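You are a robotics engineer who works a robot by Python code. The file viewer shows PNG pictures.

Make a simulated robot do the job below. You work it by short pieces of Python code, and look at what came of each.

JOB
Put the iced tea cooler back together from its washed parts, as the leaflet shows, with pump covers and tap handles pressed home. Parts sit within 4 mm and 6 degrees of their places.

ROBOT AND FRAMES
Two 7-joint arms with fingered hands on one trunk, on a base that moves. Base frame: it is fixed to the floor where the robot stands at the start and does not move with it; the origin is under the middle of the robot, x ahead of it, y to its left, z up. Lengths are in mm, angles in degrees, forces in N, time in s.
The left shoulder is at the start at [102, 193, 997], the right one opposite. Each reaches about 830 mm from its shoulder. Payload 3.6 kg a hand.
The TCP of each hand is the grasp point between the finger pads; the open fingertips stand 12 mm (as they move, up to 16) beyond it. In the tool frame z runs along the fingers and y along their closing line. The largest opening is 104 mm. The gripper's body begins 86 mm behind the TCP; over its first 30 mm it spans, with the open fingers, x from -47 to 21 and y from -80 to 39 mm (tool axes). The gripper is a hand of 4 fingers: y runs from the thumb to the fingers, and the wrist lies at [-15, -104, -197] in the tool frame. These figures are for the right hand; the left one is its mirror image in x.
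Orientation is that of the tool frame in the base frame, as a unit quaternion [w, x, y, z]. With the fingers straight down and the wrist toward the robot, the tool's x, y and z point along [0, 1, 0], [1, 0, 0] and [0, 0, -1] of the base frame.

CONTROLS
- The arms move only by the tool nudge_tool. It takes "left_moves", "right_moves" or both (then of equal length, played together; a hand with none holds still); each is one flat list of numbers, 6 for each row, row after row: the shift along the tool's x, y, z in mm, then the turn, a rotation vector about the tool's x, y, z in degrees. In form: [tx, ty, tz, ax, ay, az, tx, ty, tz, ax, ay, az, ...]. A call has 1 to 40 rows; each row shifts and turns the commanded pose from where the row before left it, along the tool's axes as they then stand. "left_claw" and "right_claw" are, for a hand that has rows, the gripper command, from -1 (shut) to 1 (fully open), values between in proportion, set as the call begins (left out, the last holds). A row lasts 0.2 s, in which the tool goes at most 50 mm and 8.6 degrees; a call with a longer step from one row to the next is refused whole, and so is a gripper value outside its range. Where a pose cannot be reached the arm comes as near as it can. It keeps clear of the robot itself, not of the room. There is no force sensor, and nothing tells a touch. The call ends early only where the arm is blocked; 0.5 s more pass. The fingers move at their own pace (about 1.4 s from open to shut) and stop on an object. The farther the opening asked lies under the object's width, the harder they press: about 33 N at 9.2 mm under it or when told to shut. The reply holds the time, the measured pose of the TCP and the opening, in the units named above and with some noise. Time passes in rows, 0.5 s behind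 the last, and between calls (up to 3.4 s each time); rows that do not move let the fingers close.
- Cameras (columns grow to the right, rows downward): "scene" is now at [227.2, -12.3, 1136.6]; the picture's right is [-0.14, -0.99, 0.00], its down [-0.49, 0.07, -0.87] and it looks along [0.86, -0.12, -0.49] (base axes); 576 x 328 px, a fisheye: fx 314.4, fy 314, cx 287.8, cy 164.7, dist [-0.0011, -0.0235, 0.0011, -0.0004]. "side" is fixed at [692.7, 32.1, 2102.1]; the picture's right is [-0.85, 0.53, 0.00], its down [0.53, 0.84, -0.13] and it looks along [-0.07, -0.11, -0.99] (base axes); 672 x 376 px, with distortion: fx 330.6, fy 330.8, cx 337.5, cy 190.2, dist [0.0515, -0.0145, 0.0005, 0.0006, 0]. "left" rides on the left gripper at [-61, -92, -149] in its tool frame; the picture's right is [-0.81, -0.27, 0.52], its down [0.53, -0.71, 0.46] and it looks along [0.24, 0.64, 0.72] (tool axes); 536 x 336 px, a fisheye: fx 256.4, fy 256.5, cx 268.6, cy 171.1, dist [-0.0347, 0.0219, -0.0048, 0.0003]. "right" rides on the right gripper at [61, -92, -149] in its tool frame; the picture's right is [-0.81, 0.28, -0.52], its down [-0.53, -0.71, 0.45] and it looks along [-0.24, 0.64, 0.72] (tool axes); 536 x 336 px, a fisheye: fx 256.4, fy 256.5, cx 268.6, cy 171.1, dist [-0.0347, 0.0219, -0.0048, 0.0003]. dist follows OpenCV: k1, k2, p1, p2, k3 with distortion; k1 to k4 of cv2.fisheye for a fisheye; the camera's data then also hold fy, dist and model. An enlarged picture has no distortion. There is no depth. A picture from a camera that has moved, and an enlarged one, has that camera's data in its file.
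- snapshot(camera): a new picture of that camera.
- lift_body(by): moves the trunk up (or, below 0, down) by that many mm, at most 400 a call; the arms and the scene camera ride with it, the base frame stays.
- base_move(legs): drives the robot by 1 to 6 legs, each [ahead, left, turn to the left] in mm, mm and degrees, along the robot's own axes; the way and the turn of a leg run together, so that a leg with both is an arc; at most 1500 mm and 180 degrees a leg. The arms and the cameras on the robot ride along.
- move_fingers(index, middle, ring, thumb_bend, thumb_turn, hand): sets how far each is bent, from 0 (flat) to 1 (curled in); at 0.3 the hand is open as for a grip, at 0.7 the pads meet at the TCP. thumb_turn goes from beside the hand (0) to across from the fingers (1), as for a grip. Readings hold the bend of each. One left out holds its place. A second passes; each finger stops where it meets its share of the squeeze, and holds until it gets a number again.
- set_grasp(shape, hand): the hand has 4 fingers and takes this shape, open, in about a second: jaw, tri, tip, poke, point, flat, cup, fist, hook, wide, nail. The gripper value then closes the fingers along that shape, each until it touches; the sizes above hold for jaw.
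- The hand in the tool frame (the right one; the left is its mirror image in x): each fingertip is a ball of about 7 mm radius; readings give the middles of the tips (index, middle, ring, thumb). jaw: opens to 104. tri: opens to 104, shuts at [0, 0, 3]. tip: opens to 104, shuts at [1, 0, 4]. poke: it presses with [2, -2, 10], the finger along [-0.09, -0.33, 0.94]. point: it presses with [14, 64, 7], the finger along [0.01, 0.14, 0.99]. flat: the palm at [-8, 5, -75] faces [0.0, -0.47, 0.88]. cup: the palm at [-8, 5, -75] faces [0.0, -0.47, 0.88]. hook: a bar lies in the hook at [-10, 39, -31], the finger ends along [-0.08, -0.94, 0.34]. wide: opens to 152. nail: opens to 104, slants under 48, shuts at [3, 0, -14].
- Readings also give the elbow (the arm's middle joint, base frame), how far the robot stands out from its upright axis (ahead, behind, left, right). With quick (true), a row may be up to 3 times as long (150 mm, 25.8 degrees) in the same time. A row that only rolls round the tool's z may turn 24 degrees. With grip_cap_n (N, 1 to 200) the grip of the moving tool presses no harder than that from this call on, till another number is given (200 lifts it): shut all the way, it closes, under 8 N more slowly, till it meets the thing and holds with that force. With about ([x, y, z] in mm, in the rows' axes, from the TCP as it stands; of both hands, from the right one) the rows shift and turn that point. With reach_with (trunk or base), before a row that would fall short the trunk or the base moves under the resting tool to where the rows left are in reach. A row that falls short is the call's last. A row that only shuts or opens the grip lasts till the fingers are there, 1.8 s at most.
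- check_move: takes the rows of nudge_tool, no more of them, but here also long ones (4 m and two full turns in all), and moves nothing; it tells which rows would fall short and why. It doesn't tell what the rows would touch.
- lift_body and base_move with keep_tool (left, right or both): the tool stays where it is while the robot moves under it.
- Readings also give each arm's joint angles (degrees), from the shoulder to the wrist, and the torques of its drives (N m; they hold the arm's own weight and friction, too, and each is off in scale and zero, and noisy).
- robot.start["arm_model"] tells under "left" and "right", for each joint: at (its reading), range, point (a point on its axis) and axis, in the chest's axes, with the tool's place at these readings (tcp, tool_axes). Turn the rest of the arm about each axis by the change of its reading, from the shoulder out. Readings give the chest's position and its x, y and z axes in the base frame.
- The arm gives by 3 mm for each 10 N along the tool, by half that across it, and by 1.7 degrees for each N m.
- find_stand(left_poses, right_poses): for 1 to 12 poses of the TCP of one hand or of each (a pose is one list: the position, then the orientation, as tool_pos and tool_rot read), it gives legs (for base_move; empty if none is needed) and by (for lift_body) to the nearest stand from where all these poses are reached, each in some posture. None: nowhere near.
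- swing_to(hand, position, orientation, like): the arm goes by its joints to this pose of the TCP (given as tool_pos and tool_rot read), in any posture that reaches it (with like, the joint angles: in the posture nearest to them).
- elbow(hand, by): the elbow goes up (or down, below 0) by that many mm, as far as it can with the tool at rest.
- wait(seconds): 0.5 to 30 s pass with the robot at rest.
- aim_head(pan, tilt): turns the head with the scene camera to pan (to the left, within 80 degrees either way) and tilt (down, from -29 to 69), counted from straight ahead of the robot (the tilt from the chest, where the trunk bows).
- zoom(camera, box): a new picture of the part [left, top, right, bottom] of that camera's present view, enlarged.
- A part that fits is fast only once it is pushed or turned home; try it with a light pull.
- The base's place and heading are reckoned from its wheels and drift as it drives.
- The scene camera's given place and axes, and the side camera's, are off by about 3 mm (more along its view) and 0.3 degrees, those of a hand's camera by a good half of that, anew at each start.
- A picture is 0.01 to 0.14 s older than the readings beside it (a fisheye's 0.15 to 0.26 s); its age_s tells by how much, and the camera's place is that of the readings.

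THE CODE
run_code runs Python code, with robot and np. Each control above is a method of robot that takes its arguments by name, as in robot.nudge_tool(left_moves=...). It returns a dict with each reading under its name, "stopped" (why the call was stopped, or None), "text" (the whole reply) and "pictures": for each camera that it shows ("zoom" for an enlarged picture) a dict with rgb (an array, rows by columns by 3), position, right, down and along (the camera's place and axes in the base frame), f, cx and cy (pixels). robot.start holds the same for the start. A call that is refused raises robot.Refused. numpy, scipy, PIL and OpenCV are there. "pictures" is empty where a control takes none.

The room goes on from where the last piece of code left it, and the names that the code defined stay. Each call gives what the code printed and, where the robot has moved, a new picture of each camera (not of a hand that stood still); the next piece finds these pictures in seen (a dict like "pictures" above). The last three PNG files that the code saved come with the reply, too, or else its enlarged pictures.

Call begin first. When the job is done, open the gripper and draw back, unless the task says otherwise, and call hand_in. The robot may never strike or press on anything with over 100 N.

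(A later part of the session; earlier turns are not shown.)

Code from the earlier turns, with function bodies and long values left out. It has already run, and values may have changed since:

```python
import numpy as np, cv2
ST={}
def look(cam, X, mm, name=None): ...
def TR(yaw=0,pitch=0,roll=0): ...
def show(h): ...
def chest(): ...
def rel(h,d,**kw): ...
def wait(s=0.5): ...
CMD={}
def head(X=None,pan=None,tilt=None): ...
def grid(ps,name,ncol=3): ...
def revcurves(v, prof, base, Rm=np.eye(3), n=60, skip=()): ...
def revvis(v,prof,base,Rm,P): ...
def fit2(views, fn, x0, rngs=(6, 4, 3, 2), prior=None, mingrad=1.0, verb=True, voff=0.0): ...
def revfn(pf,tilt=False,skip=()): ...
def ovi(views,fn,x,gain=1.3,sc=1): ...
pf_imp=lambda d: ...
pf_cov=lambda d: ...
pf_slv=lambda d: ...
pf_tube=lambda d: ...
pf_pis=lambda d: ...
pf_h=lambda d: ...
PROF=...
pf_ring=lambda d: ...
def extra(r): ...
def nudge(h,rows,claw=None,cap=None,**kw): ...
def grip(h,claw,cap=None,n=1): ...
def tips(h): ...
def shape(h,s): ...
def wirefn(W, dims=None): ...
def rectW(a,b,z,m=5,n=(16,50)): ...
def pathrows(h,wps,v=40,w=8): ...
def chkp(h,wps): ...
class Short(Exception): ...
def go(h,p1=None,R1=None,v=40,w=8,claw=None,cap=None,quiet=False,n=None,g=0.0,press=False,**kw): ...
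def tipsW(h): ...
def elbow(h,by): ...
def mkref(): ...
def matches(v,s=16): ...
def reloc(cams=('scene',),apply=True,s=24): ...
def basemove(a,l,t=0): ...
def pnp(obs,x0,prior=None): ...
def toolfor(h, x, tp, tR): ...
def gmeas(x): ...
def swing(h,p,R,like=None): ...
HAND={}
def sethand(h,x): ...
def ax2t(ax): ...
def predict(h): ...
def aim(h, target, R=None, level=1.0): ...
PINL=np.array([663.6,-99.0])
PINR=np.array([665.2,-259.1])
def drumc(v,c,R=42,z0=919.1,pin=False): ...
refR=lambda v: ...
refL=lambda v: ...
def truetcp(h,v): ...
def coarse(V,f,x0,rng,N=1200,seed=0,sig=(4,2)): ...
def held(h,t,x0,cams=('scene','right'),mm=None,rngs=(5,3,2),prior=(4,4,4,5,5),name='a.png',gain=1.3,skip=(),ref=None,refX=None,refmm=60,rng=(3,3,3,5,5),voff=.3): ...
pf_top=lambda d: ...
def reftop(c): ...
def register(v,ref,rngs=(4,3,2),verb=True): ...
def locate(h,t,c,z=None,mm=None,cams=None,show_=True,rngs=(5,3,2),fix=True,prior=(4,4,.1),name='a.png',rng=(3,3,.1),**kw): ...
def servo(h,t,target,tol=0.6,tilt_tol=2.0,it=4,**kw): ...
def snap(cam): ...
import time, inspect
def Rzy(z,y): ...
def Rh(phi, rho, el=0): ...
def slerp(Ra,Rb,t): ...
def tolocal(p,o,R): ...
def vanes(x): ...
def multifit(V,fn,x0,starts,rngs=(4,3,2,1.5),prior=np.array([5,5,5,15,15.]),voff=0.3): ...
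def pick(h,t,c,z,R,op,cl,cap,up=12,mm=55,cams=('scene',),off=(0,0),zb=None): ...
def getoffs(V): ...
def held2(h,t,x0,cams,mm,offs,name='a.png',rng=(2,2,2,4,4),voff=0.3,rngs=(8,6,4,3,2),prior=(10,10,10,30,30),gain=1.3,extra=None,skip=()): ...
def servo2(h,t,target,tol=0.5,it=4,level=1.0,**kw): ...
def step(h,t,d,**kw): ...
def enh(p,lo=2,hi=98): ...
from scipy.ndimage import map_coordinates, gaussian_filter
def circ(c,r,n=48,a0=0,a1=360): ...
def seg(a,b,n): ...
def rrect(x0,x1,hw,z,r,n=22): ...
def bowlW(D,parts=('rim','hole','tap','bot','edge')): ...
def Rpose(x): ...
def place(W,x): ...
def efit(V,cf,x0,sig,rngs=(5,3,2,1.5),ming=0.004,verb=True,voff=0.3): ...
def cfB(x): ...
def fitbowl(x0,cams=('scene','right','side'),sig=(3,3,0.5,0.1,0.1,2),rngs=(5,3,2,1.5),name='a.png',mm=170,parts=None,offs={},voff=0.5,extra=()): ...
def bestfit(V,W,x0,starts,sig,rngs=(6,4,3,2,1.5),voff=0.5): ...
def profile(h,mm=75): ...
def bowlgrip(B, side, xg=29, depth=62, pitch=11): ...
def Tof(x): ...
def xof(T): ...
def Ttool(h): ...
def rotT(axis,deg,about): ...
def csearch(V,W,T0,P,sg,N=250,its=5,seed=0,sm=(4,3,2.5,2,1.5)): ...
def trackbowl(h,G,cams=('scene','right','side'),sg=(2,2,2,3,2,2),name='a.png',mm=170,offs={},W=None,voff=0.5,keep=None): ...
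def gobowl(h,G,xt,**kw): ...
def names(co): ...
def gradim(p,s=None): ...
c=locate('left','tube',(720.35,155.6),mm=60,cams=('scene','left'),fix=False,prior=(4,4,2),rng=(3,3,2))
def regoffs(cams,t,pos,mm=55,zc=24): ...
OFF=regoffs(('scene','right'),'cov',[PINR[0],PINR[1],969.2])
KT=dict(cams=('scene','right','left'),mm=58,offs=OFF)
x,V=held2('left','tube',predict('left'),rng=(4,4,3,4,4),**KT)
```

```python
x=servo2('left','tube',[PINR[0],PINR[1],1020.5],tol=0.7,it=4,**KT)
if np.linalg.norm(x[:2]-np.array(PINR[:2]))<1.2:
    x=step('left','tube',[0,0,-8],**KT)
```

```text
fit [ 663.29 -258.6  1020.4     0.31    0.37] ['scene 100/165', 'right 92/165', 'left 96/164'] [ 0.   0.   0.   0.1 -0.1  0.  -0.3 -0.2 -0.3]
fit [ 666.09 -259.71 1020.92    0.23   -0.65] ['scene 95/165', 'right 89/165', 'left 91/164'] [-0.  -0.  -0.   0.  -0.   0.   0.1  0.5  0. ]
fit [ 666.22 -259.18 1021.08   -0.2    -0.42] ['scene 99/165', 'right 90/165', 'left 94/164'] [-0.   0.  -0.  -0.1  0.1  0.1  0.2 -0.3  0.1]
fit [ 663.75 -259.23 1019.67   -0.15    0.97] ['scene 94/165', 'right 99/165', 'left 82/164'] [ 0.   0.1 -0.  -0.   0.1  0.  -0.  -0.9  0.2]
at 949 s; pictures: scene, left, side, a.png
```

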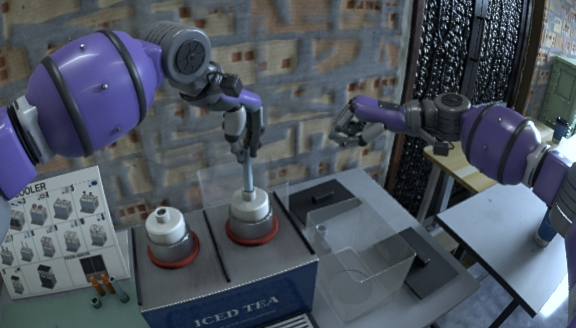

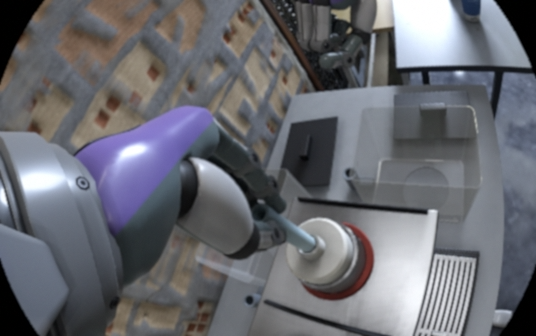

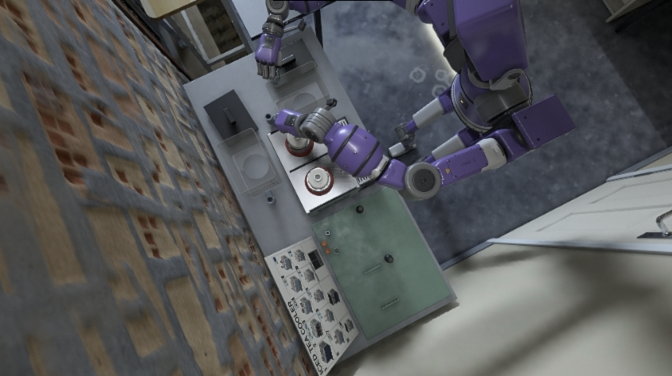

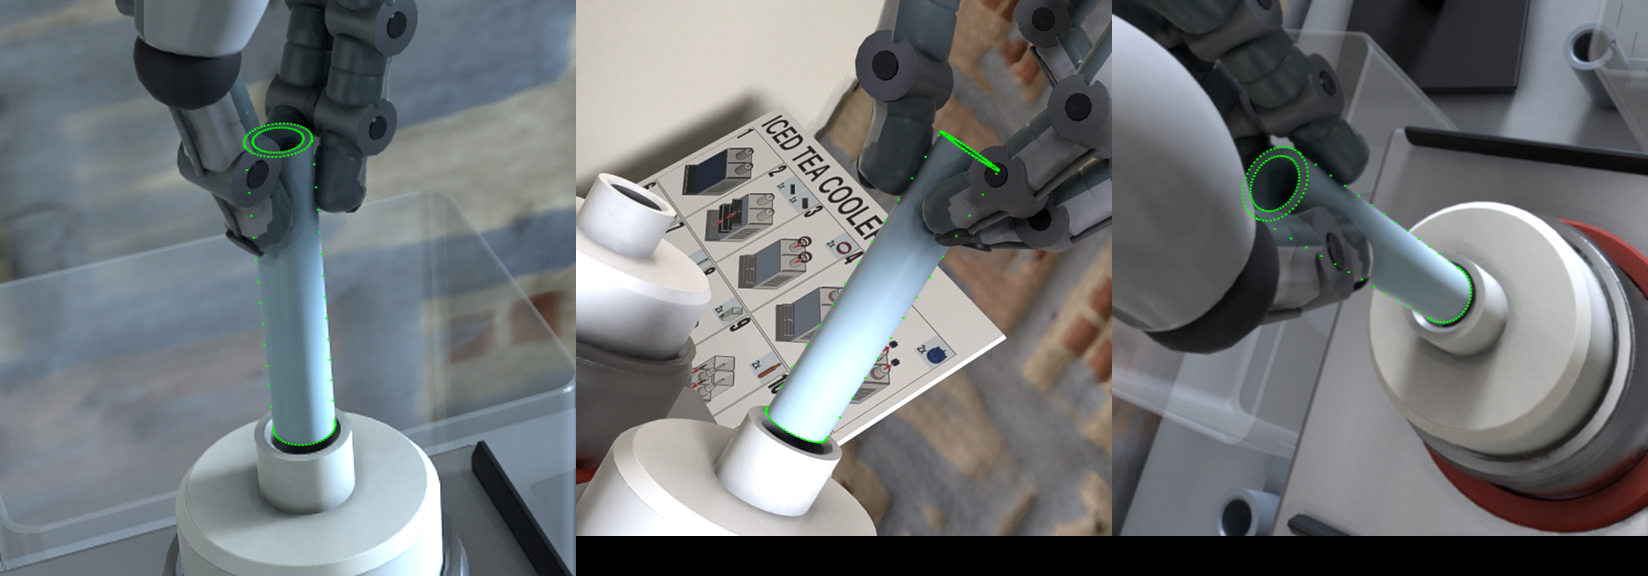

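```python
def trim(h,t,xy,x,tol=0.6,it=3,gain=0.8,**kw):
    for i in range(it):
        d=np.array(xy[:2])-x[:2]
        if np.linalg.norm(d)<tol: break
        rel(h,[gain*d[0],gain*d[1],0],v=1.0,press=True,quiet=True); wait(0.5)
        x,V=held2(h,t,predict(h),**kw); sethand(h,x)
    return x
x=trim('left','tube',PINR,x,**KT)
if np.linalg.norm(x[:2]-np.array(PINR[:2]))<1.0:
    x=step('left','tube',[0,0,-7],**KT)
```

```text
left p [ 662.7 -259.2 1095.5] ypr [-50.25  -1.07  -0.81] w 5.7 elb [ 446.   70. 1251.] q [118, 3, -85, 64, 85, -60, 12]
   dev [-3.5 -0.4 -0.1] [-0.05 -0.06 -0.46]
fit [ 664.4  -260.25 1019.38   -1.23    0.74] ['scene 100/165', 'right 97/165', 'left 71/164'] [ 0.   0.1 -0.  -0.   0.1  0.  -0.1 -0.9  0.2]
fit [ 665.22 -259.41 1019.49   -0.76    1.16] ['scene 101/165', 'right 101/165', 'left 88/164'] [-0.   0.  -0.   0.   0.   0.1  0.  -0.2 -0. ]
fit [ 665.52 -258.72 1013.15   -0.56    1.09] ['scene 75/165', 'right 74/165', 'left 89/164'] [-0.  -0.  -0.   0.  -0.   0.   0.1  0.4 -0. ]
  pred [ 665.2 -259.4 1012.5   -0.8    1.2] dev [-1.  -0.6  1.1] w 6.5 tq [18.6  1.3  6.1  0.4 -0.   0.6  0.2]
at 953 s; pictures: scene, left, side, a.png
```

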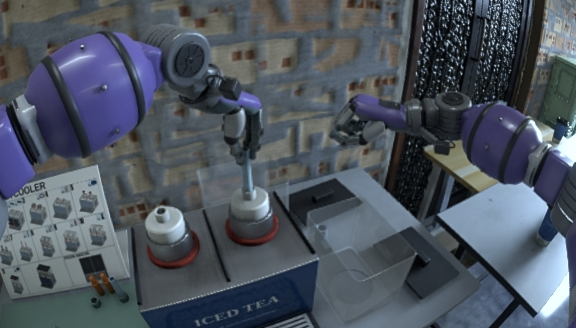

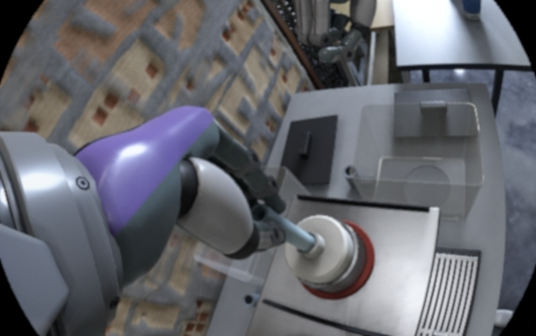

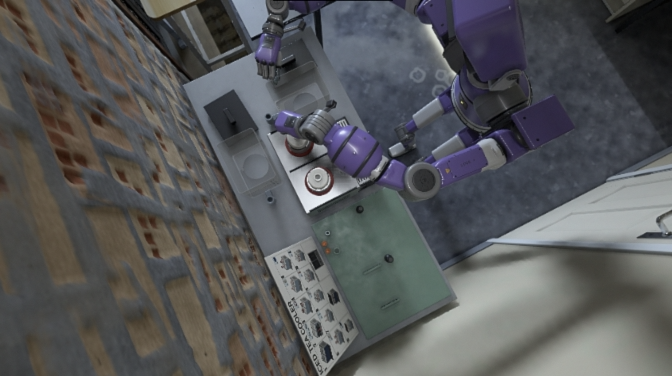

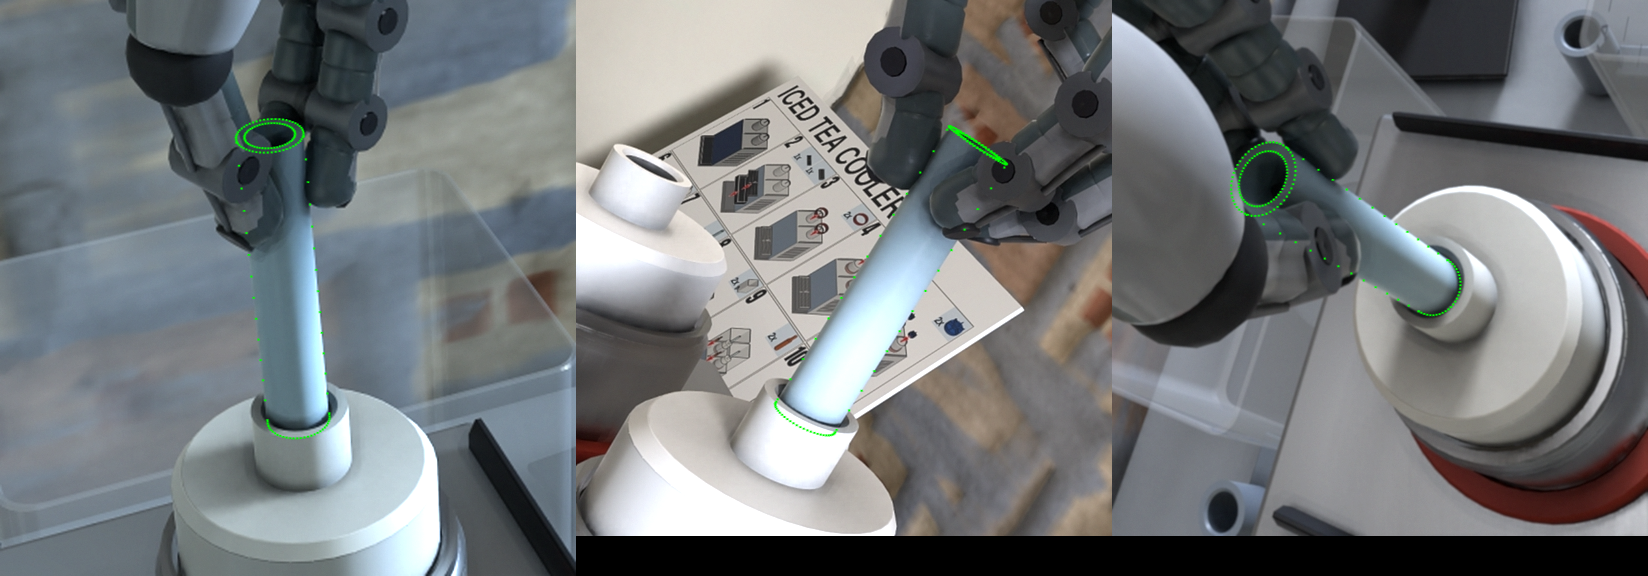

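```python
x=step('left','tube',[-0.7,-0.5,-8],zmin=999,**KT)
x=step('left','tube',[0,0,-6],zmin=999,**KT)
x=step('left','tube',[0,0,-2.5],zmin=999,**KT)
```

```text
fit [ 664.64 -259.78 1004.67   -0.11    0.95] ['scene 75/165', 'right 69/165', 'left 82/164'] [-0.  -0.  -0.  -0.   0.   0.   0.2  0.3  0. ]
  pred [ 664.5 -259.9 1004.5   -0.8    1.2] dev [-2.1 -0.8 -0.4] w 6.5 tq [18.8  1.6  6.6  0.8  0.   0.6  0.2]
fit [ 664.28 -259.18  999.77   -0.32    1.35] ['scene 79/165', 'right 57/165', 'left 83/164'] [-0.  -0.  -0.  -0.   0.   0.1  0.4  0.4  0.2]
  pred [ 664.5 -259.9  998.5   -0.8    1.2] dev [-0.3 -0.8  0.7] w 6.5 tq [18.5  1.4  6.6  0.8 -0.   0.5  0.2]
fit [ 664.11 -259.07  998.88    0.17    1.76] ['scene 68/165', 'right 53/165', 'left 76/164'] [-0.  -0.  -0.   0.2 -0.1  0.3 -0.1  0.1 -0.1]
  pred [ 664.5 -259.9  996.    -0.8    1.2] dev [-1.3 -0.1  2.4] w 6.2 tq [16.   2.2  4.8  1.  -0.1  0.   0.1]
at 959 s; pictures: scene, left, side, a.png
```

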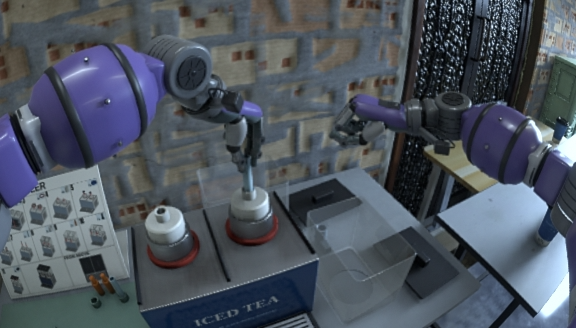

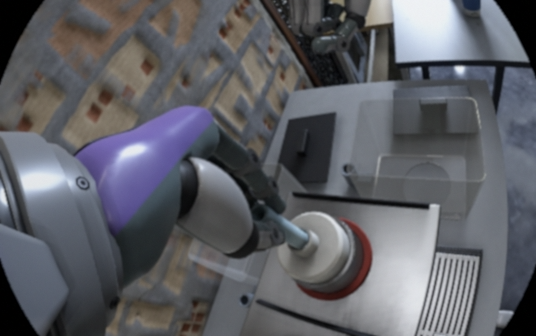

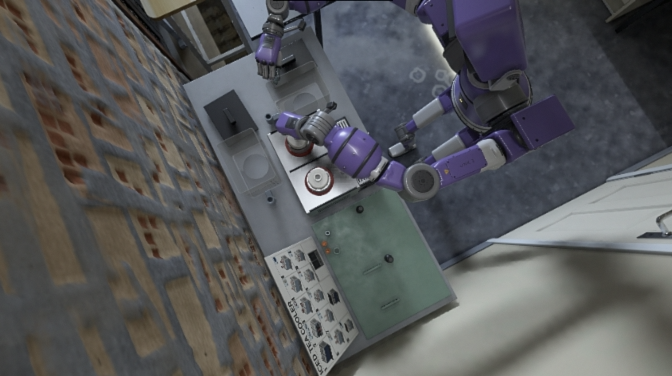

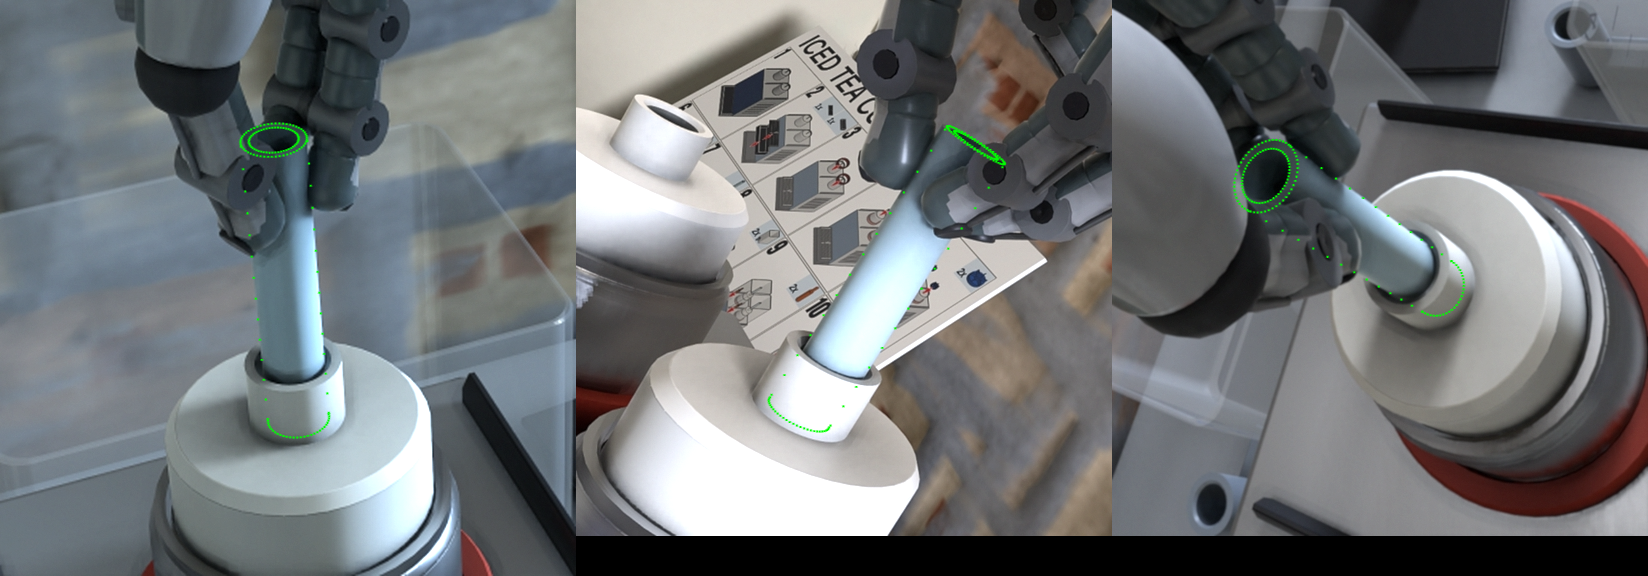

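```python
rel('left',[0,0,2],v=2,press=True,quiet=True)
grip('left',-0.4,n=4)
rel('left',[0,0,45],v=10,quiet=True); wait(0.5)
x,V=held2('left','tube',[PINR[0],PINR[1],999.2,0,0],name='b.png',**KT)
go('left',[665,60,1120],TR(-20,0,0),quiet=True)
go('left',[700,90,950],TR(-10,0,0),quiet=True)
go('left',[721.4,76,845],TR(-10,0,0),v=25,g=0.6)
head(np.array([720,80,780.])); wait(0.5)
c=locate('left','tube',(721.8,76.3),mm=60,cams=('scene','left'),fix=False,prior=(4,4,2),rng=(3,3,2))
```

```text
fit [ 664.82 -259.59  999.     -0.13    0.65] ['scene 104/165', 'right 87/165', 'left 97/164'] [-0.  -0.  -0.   0.5 -0.2  0.5 -0.2  0.2 -0.2]
left p [719.2  74.9 845.3] ypr [-10.32   0.09   0.07] w 30.9 elb [ 389.  249. 1147.] q [98, 37, -98, 72, 57, -39, 43]
   dev [-2.2 -1.1  0.3] [ 0.08  0.08 -0.32]
fit [721.98  76.33 724.79] ['scene 96/136', 'left 107/136'] [-0.   0.1 -0.   0.5 -0.6  0.3]
 true-cmd [ 0.7 -0.5 -0.1] read-cmd [-0.6 -0.2  0.3]
at 971 s; pictures: scene, left, side, b.png, a.png
```

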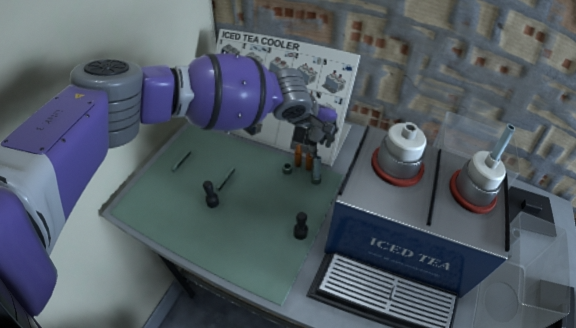

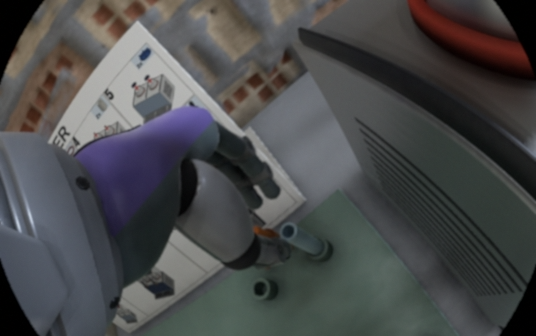

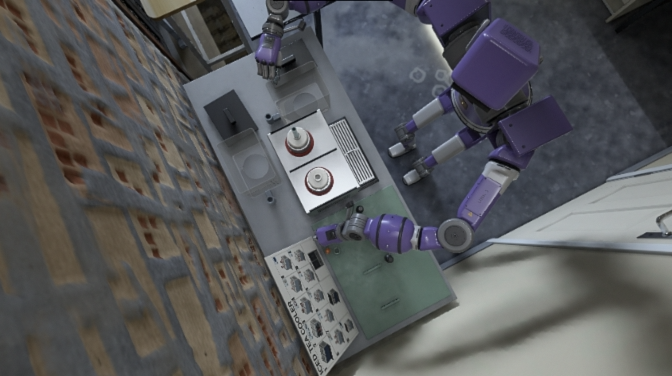

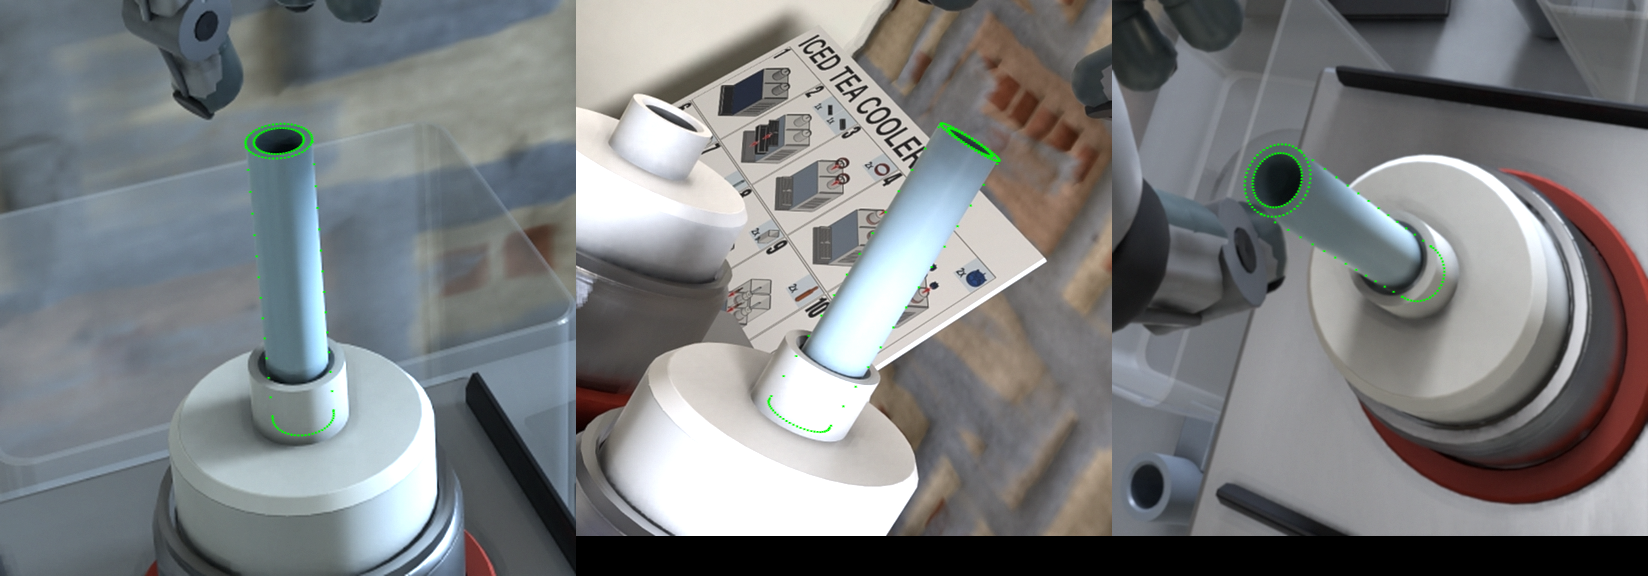

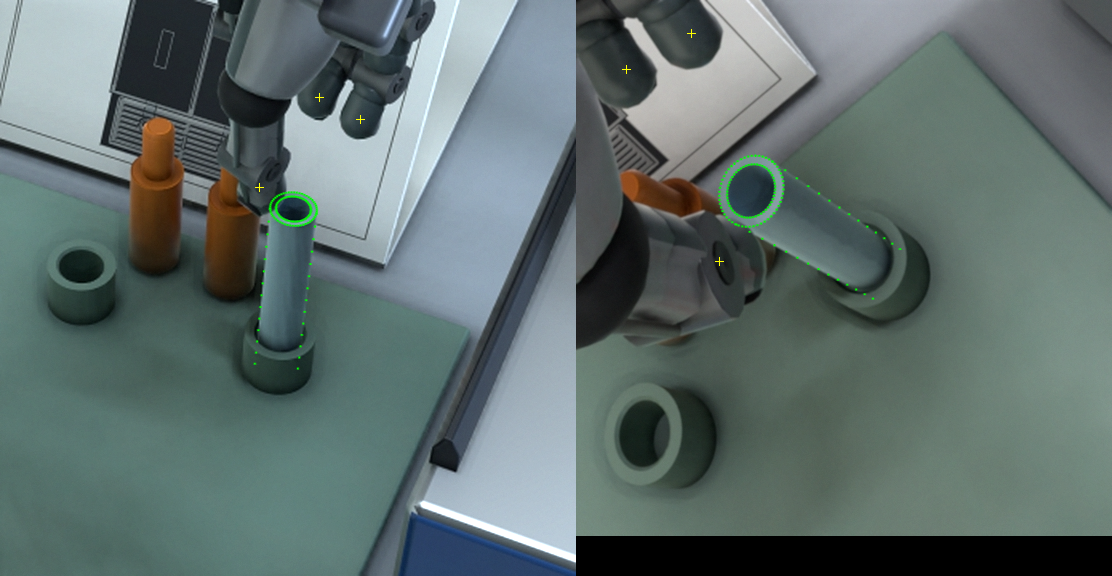

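```python
print(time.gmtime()[3:5], c); show('left')
x=pick('left','tube',c,800,TR(-10,0,0),-0.45,-1,10,up=30,mm=62,off=(-0.3,-0.3))
```

```text
(4, 1) [721.98  76.33 724.79]
left p [719.4  75.2 845.5] ypr [-10.32   0.     0.  ] w 30.9 elb [ 389.  249. 1147.] q [98, 37, -98, 72, 57, -39, 43]
left p [723.7  75.7 800.3] ypr [-9.75  0.07 -0.09] w 7.7 elb [ 391.  230. 1118.] q [93, 33, -98, 65, 55, -34, 43]
[[-8.7, 7.5, 3.8], [9.3, 10.1, 4.0], [24.6, -4.6, -65.3], [-1.9, -12.9, 2.7]]
fit [720.71  75.5  756.78  -0.56   1.7 ] ['scene 83/164', 'left 87/164'] [ 0.  -0.   0.  -0.2  0.3 -0.3]
left p [722.9  75.5 832. ] ypr [-9.75  0.07 -0.09] w 7.5 elb [ 391.  241. 1135.] q [97, 36, -99, 70, 57, -37, 43]
(array([-0.69, -0.87, 73.22]), array([ 0.01,  0.03, -1.  ]))
at 978 s; pictures: scene, left, side, a.png
```

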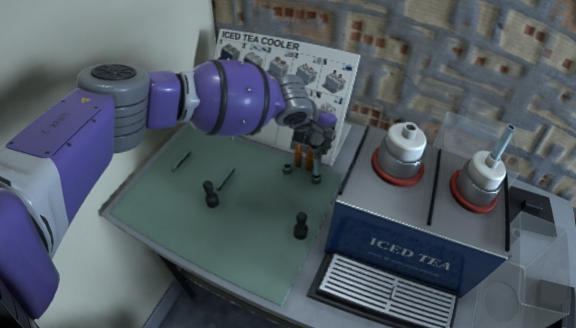

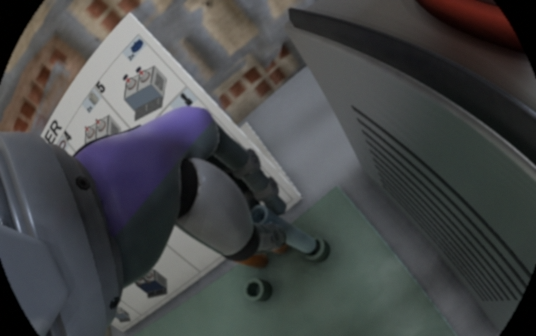

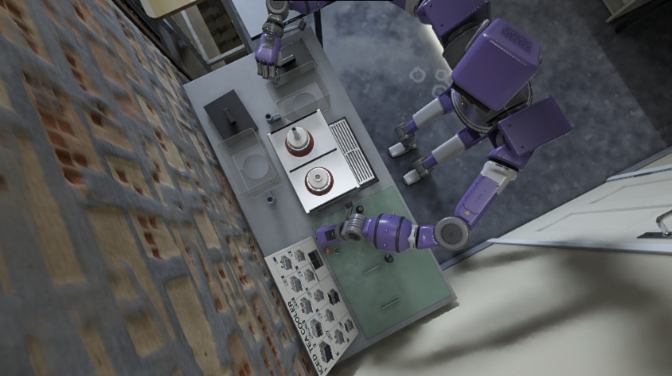

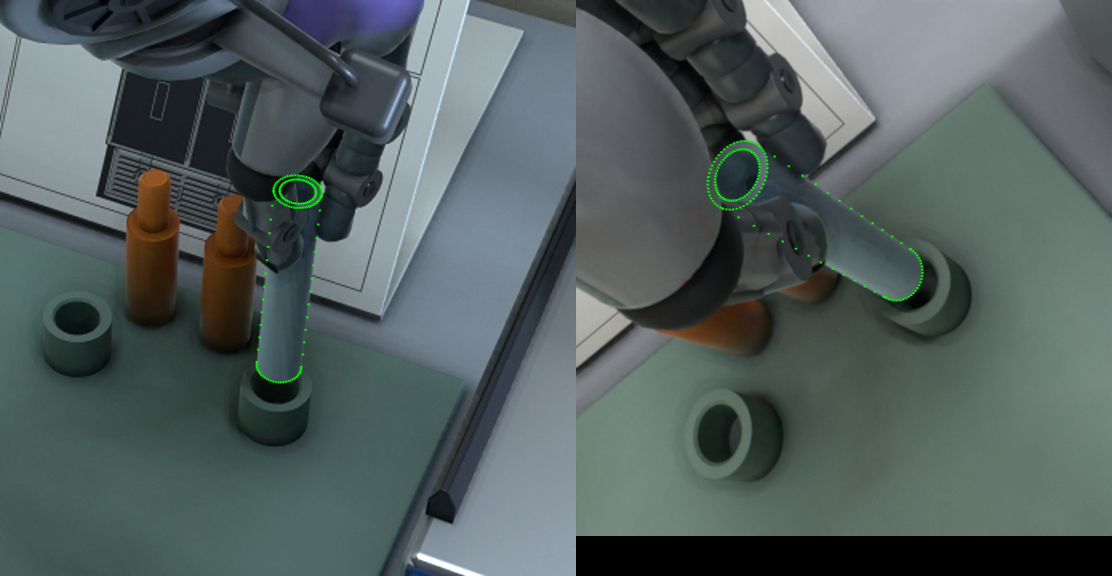

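```python
go('left',[712,82,940],TR(-10,0,0),v=22,quiet=True)
go('left',[675,70,1120],TR(-20,0,0),v=28,quiet=True); print(ST['left_gripper_width'])
go('left',[664,-99,1112],TR(-40,0,0),v=30,g=0.6)
head(np.array([PINL[0],PINL[1],1030])); wait(0.5)
OFF=regoffs(('scene','right'),'cov',[PINL[0],PINL[1],969.2])
KT['offs']=OFF
x,V=held2('left','tube',predict('left'),rng=(4,4,3,4,4),name='b.png',**KT); sethand('left',x); print(HAND['left'])
x=servo2('left','tube',[PINL[0],PINL[1],1020.5],tol=0.7,it=1,**KT)
x=trim('left','tube',PINL,x,**KT)
print(x)
```

```text
6.3
left p [ 666.6 -102.  1112.9] ypr [-39.92  -0.42  -0.17] w 6.3 elb [ 416.  203. 1262.] q [122, 28, -87, 85, 85, -62, 20]
   dev [ 2.6 -3.   0.9] [-0.41 -0.21  0.08]
fit [664.11 -98.88 969.26  -0.    -0.  ] ['scene 221/351'] []
fit [664.55 -97.52 969.51   0.    -0.  ] ['right 201/322'] []
{'scene': array([-0.26, -0.11, -0.29]), 'right': array([-0.47, -0.15, -0.83])}
fit [ 666.75  -97.49 1036.78    1.88    0.8 ] ['scene 120/165', 'right 79/164', 'left 80/164'] [ 0.  -0.   0.   0.1 -0.1 -0.  -0.3  0.3 -0.2]
(array([ 3.42, -1.53, 75.74]), array([-0.02,  0.04, -1.  ]))
fit [ 662.61  -97.69 1020.35   -0.1     0.56] ['scene 113/164', 'right 65/164', 'left 93/163'] [ 0.   0.   0.   0.2 -0.1 -0.1 -0.5 -0.2 -0.3]
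fit [ 663.37  -97.83 1020.4    -0.06    0.59] ['scene 117/164', 'right 66/164', 'left 91/163'] [ 0.   0.   0.   0.   0.  -0.1 -0.1 -0.3 -0.2]
fit [ 663.34  -98.98 1020.32   -0.12    0.58] ['scene 115/164', 'right 76/164', 'left 98/163'] [ 0.  -0.   0.   0.   0.  -0.1 -0.2  0.3 -0.3]
[ 663.34  -98.98 1020.32   -0.12    0.58]
at 989 s; pictures: scene, left, side, b.png, a.png
```

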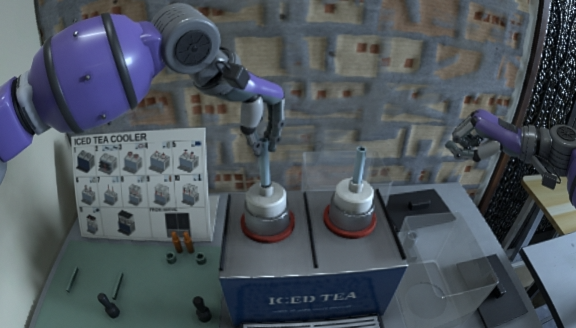

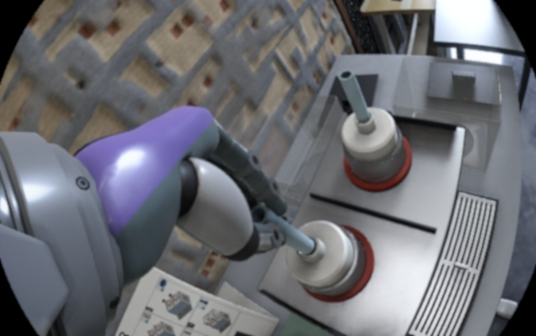

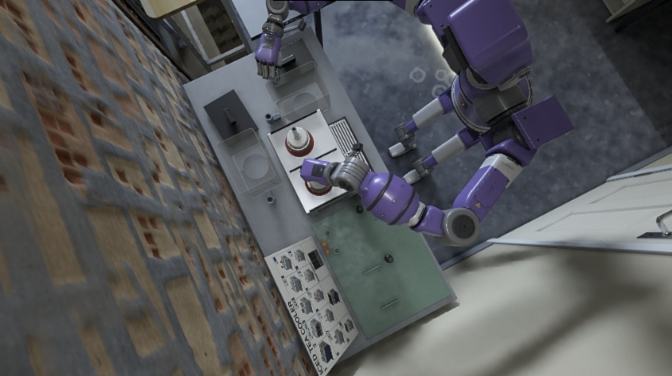

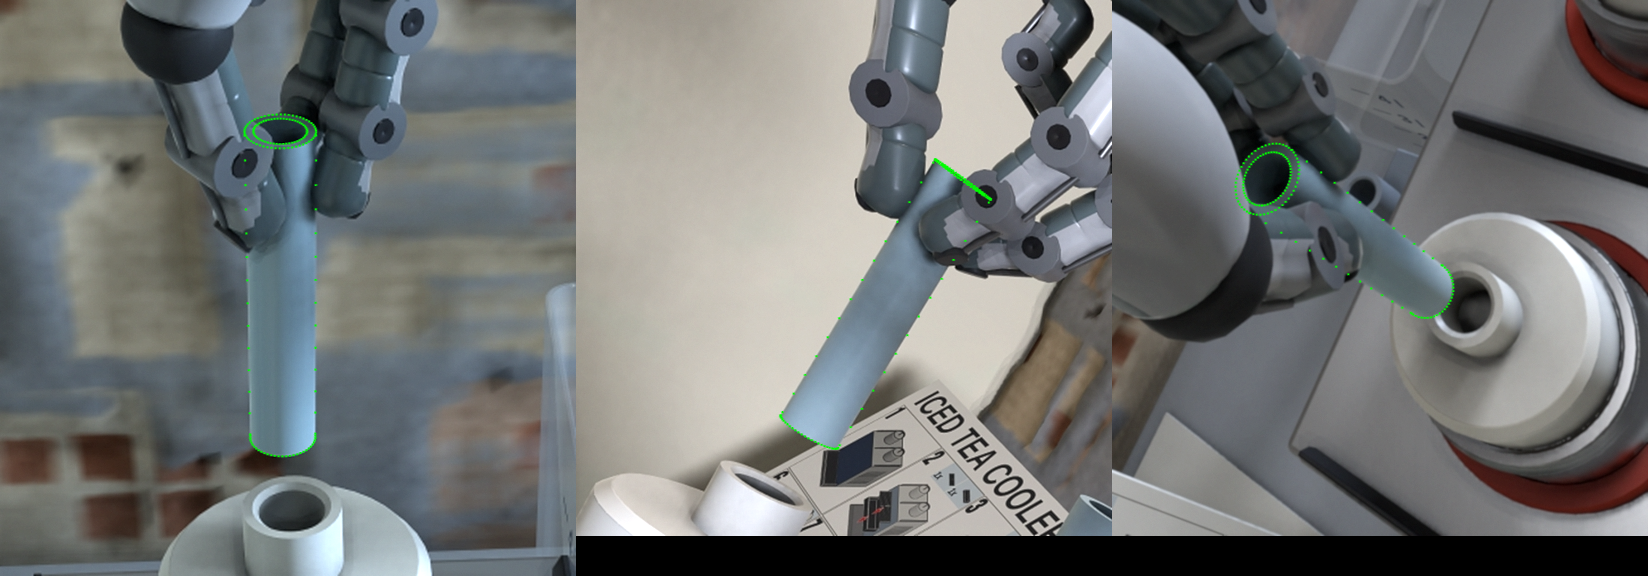

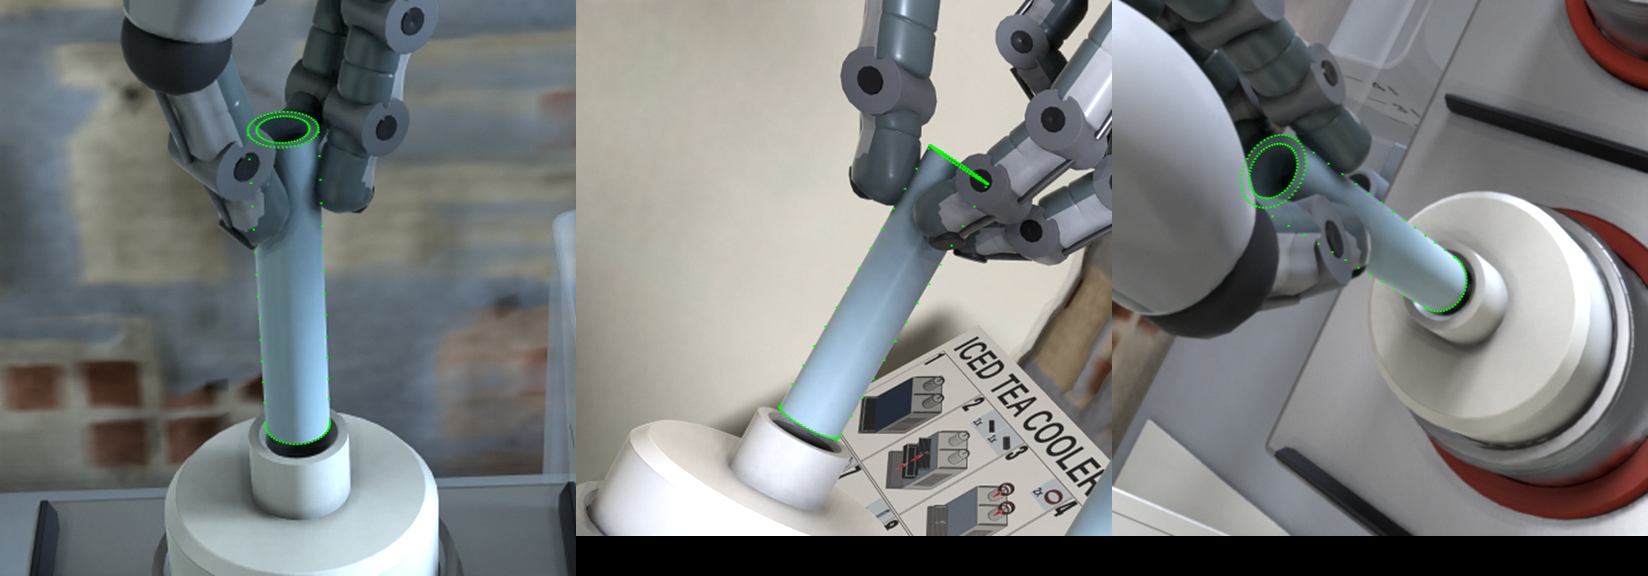

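```python
x=step('left','tube',[0,0,-8],zmin=999,**KT)
if x[2]<1014.5:
    x=step('left','tube',[0,0,-8],zmin=999,**KT)
    x=step('left','tube',[0,0,-7],zmin=999,**KT)
```

```text
fit [ 663.64  -99.2  1011.8    -0.05    0.18] ['scene 87/164', 'right 51/164', 'left 77/163'] [-0.  -0.  -0.  -0.1  0.   0.1  0.3  0.2  0.2]
  pred [ 663.3  -99.  1012.3   -0.1    0.6] dev [-0.2  1.4 -0.2] w 6.5 tq [17.7  1.2  7.4  0.4 -0.1  0.5  0.2]
fit [ 663.66  -99.56 1003.86   -0.75    0.71] ['scene 85/164', 'right 66/164', 'left 68/163'] [ 0.   0.   0.   0.1 -0.  -0.2 -0.3 -0.5 -0.2]
  pred [ 663.3  -99.  1004.3   -0.1    0.6] dev [-0.5  2.1 -0.6] w 7.2 tq [17.4  1.3  7.6  0.6 -0.1  0.6  0.2]
fit [662.95 -99.41 998.78  -0.1    1.43] ['scene 83/165', 'right 63/164', 'left 65/163'] [ 0.   0.   0.   0.  -0.  -0.2 -0.2 -0.3 -0.2]
  pred [663.3 -99.  997.3  -0.1   0.6] dev [1.2 1.2 0.3] w 6.9 tq [15.9  1.6  5.9  0.4 -0.1  0.2  0.2]
at 996 s; pictures: scene, left, side, a.png
```

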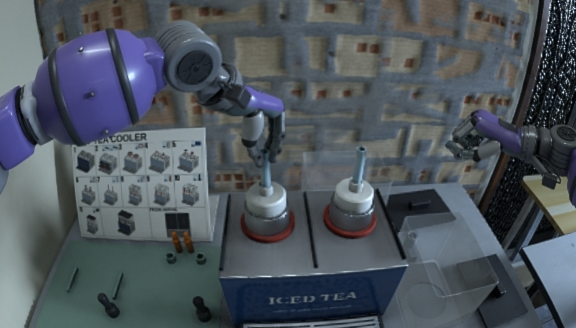

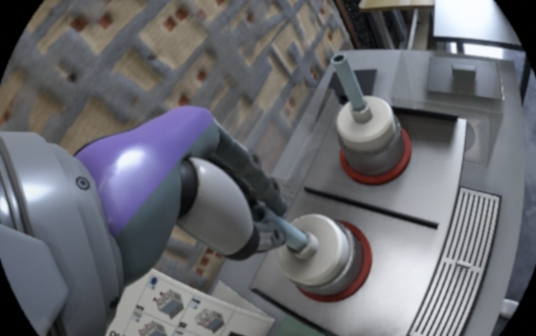

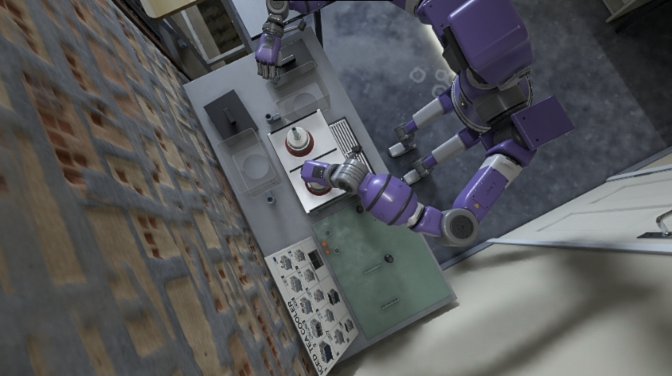

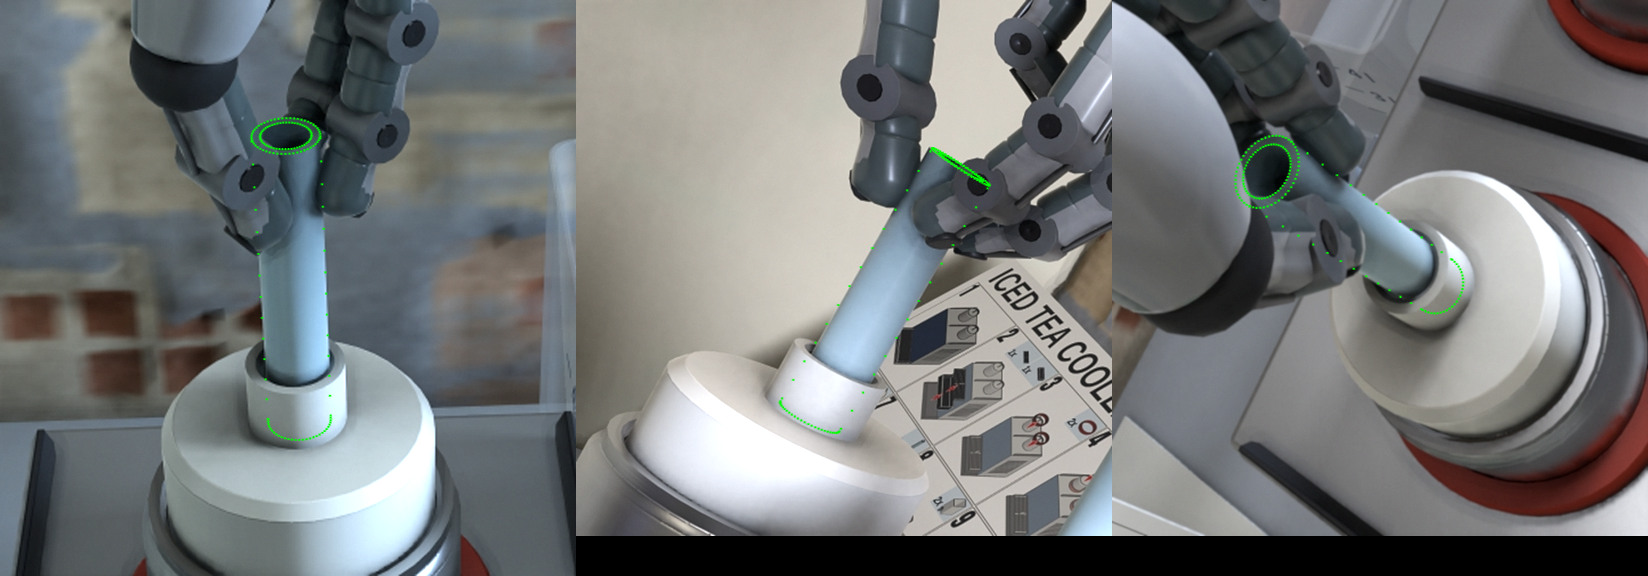

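```python
rel('left',[0,0,1],v=2,press=True,quiet=True)
grip('left',-0.4,n=4)
rel('left',[0,0,45],v=10,quiet=True); wait(0.5)
x,V=held2('left','tube',[PINL[0],PINL[1],999.2,0,0],name='b.png',**KT)
go('left',[640,120,1130],TR(-40,0,0),quiet=True)
head(pan=0,tilt=60); wait(0.5)
p1=snap('scene')
p2=look('side',[250,-110,300.],450)
grid([p2],'a.png',1)
print(ST['stands out'],chest())
```

```text
fit [662.89 -99.69 999.31   0.01   0.67] ['scene 107/165', 'right 80/164', 'left 85/163'] [-0.  -0.1 -0.  -0.1  0.1  0.1  0.1  1.  -0. ]
[622.0, 260.0, 506.0, 572.0] (array([ 114.83, -109.33, 1231.3 ]), array([[ 0.92, -0.  ,  0.39],
       [ 0.  ,  1.  ,  0.  ],
       [-0.39,  0.  ,  0.92]]))
at 1004 s; pictures: scene, left, side, b.png, a.png
```

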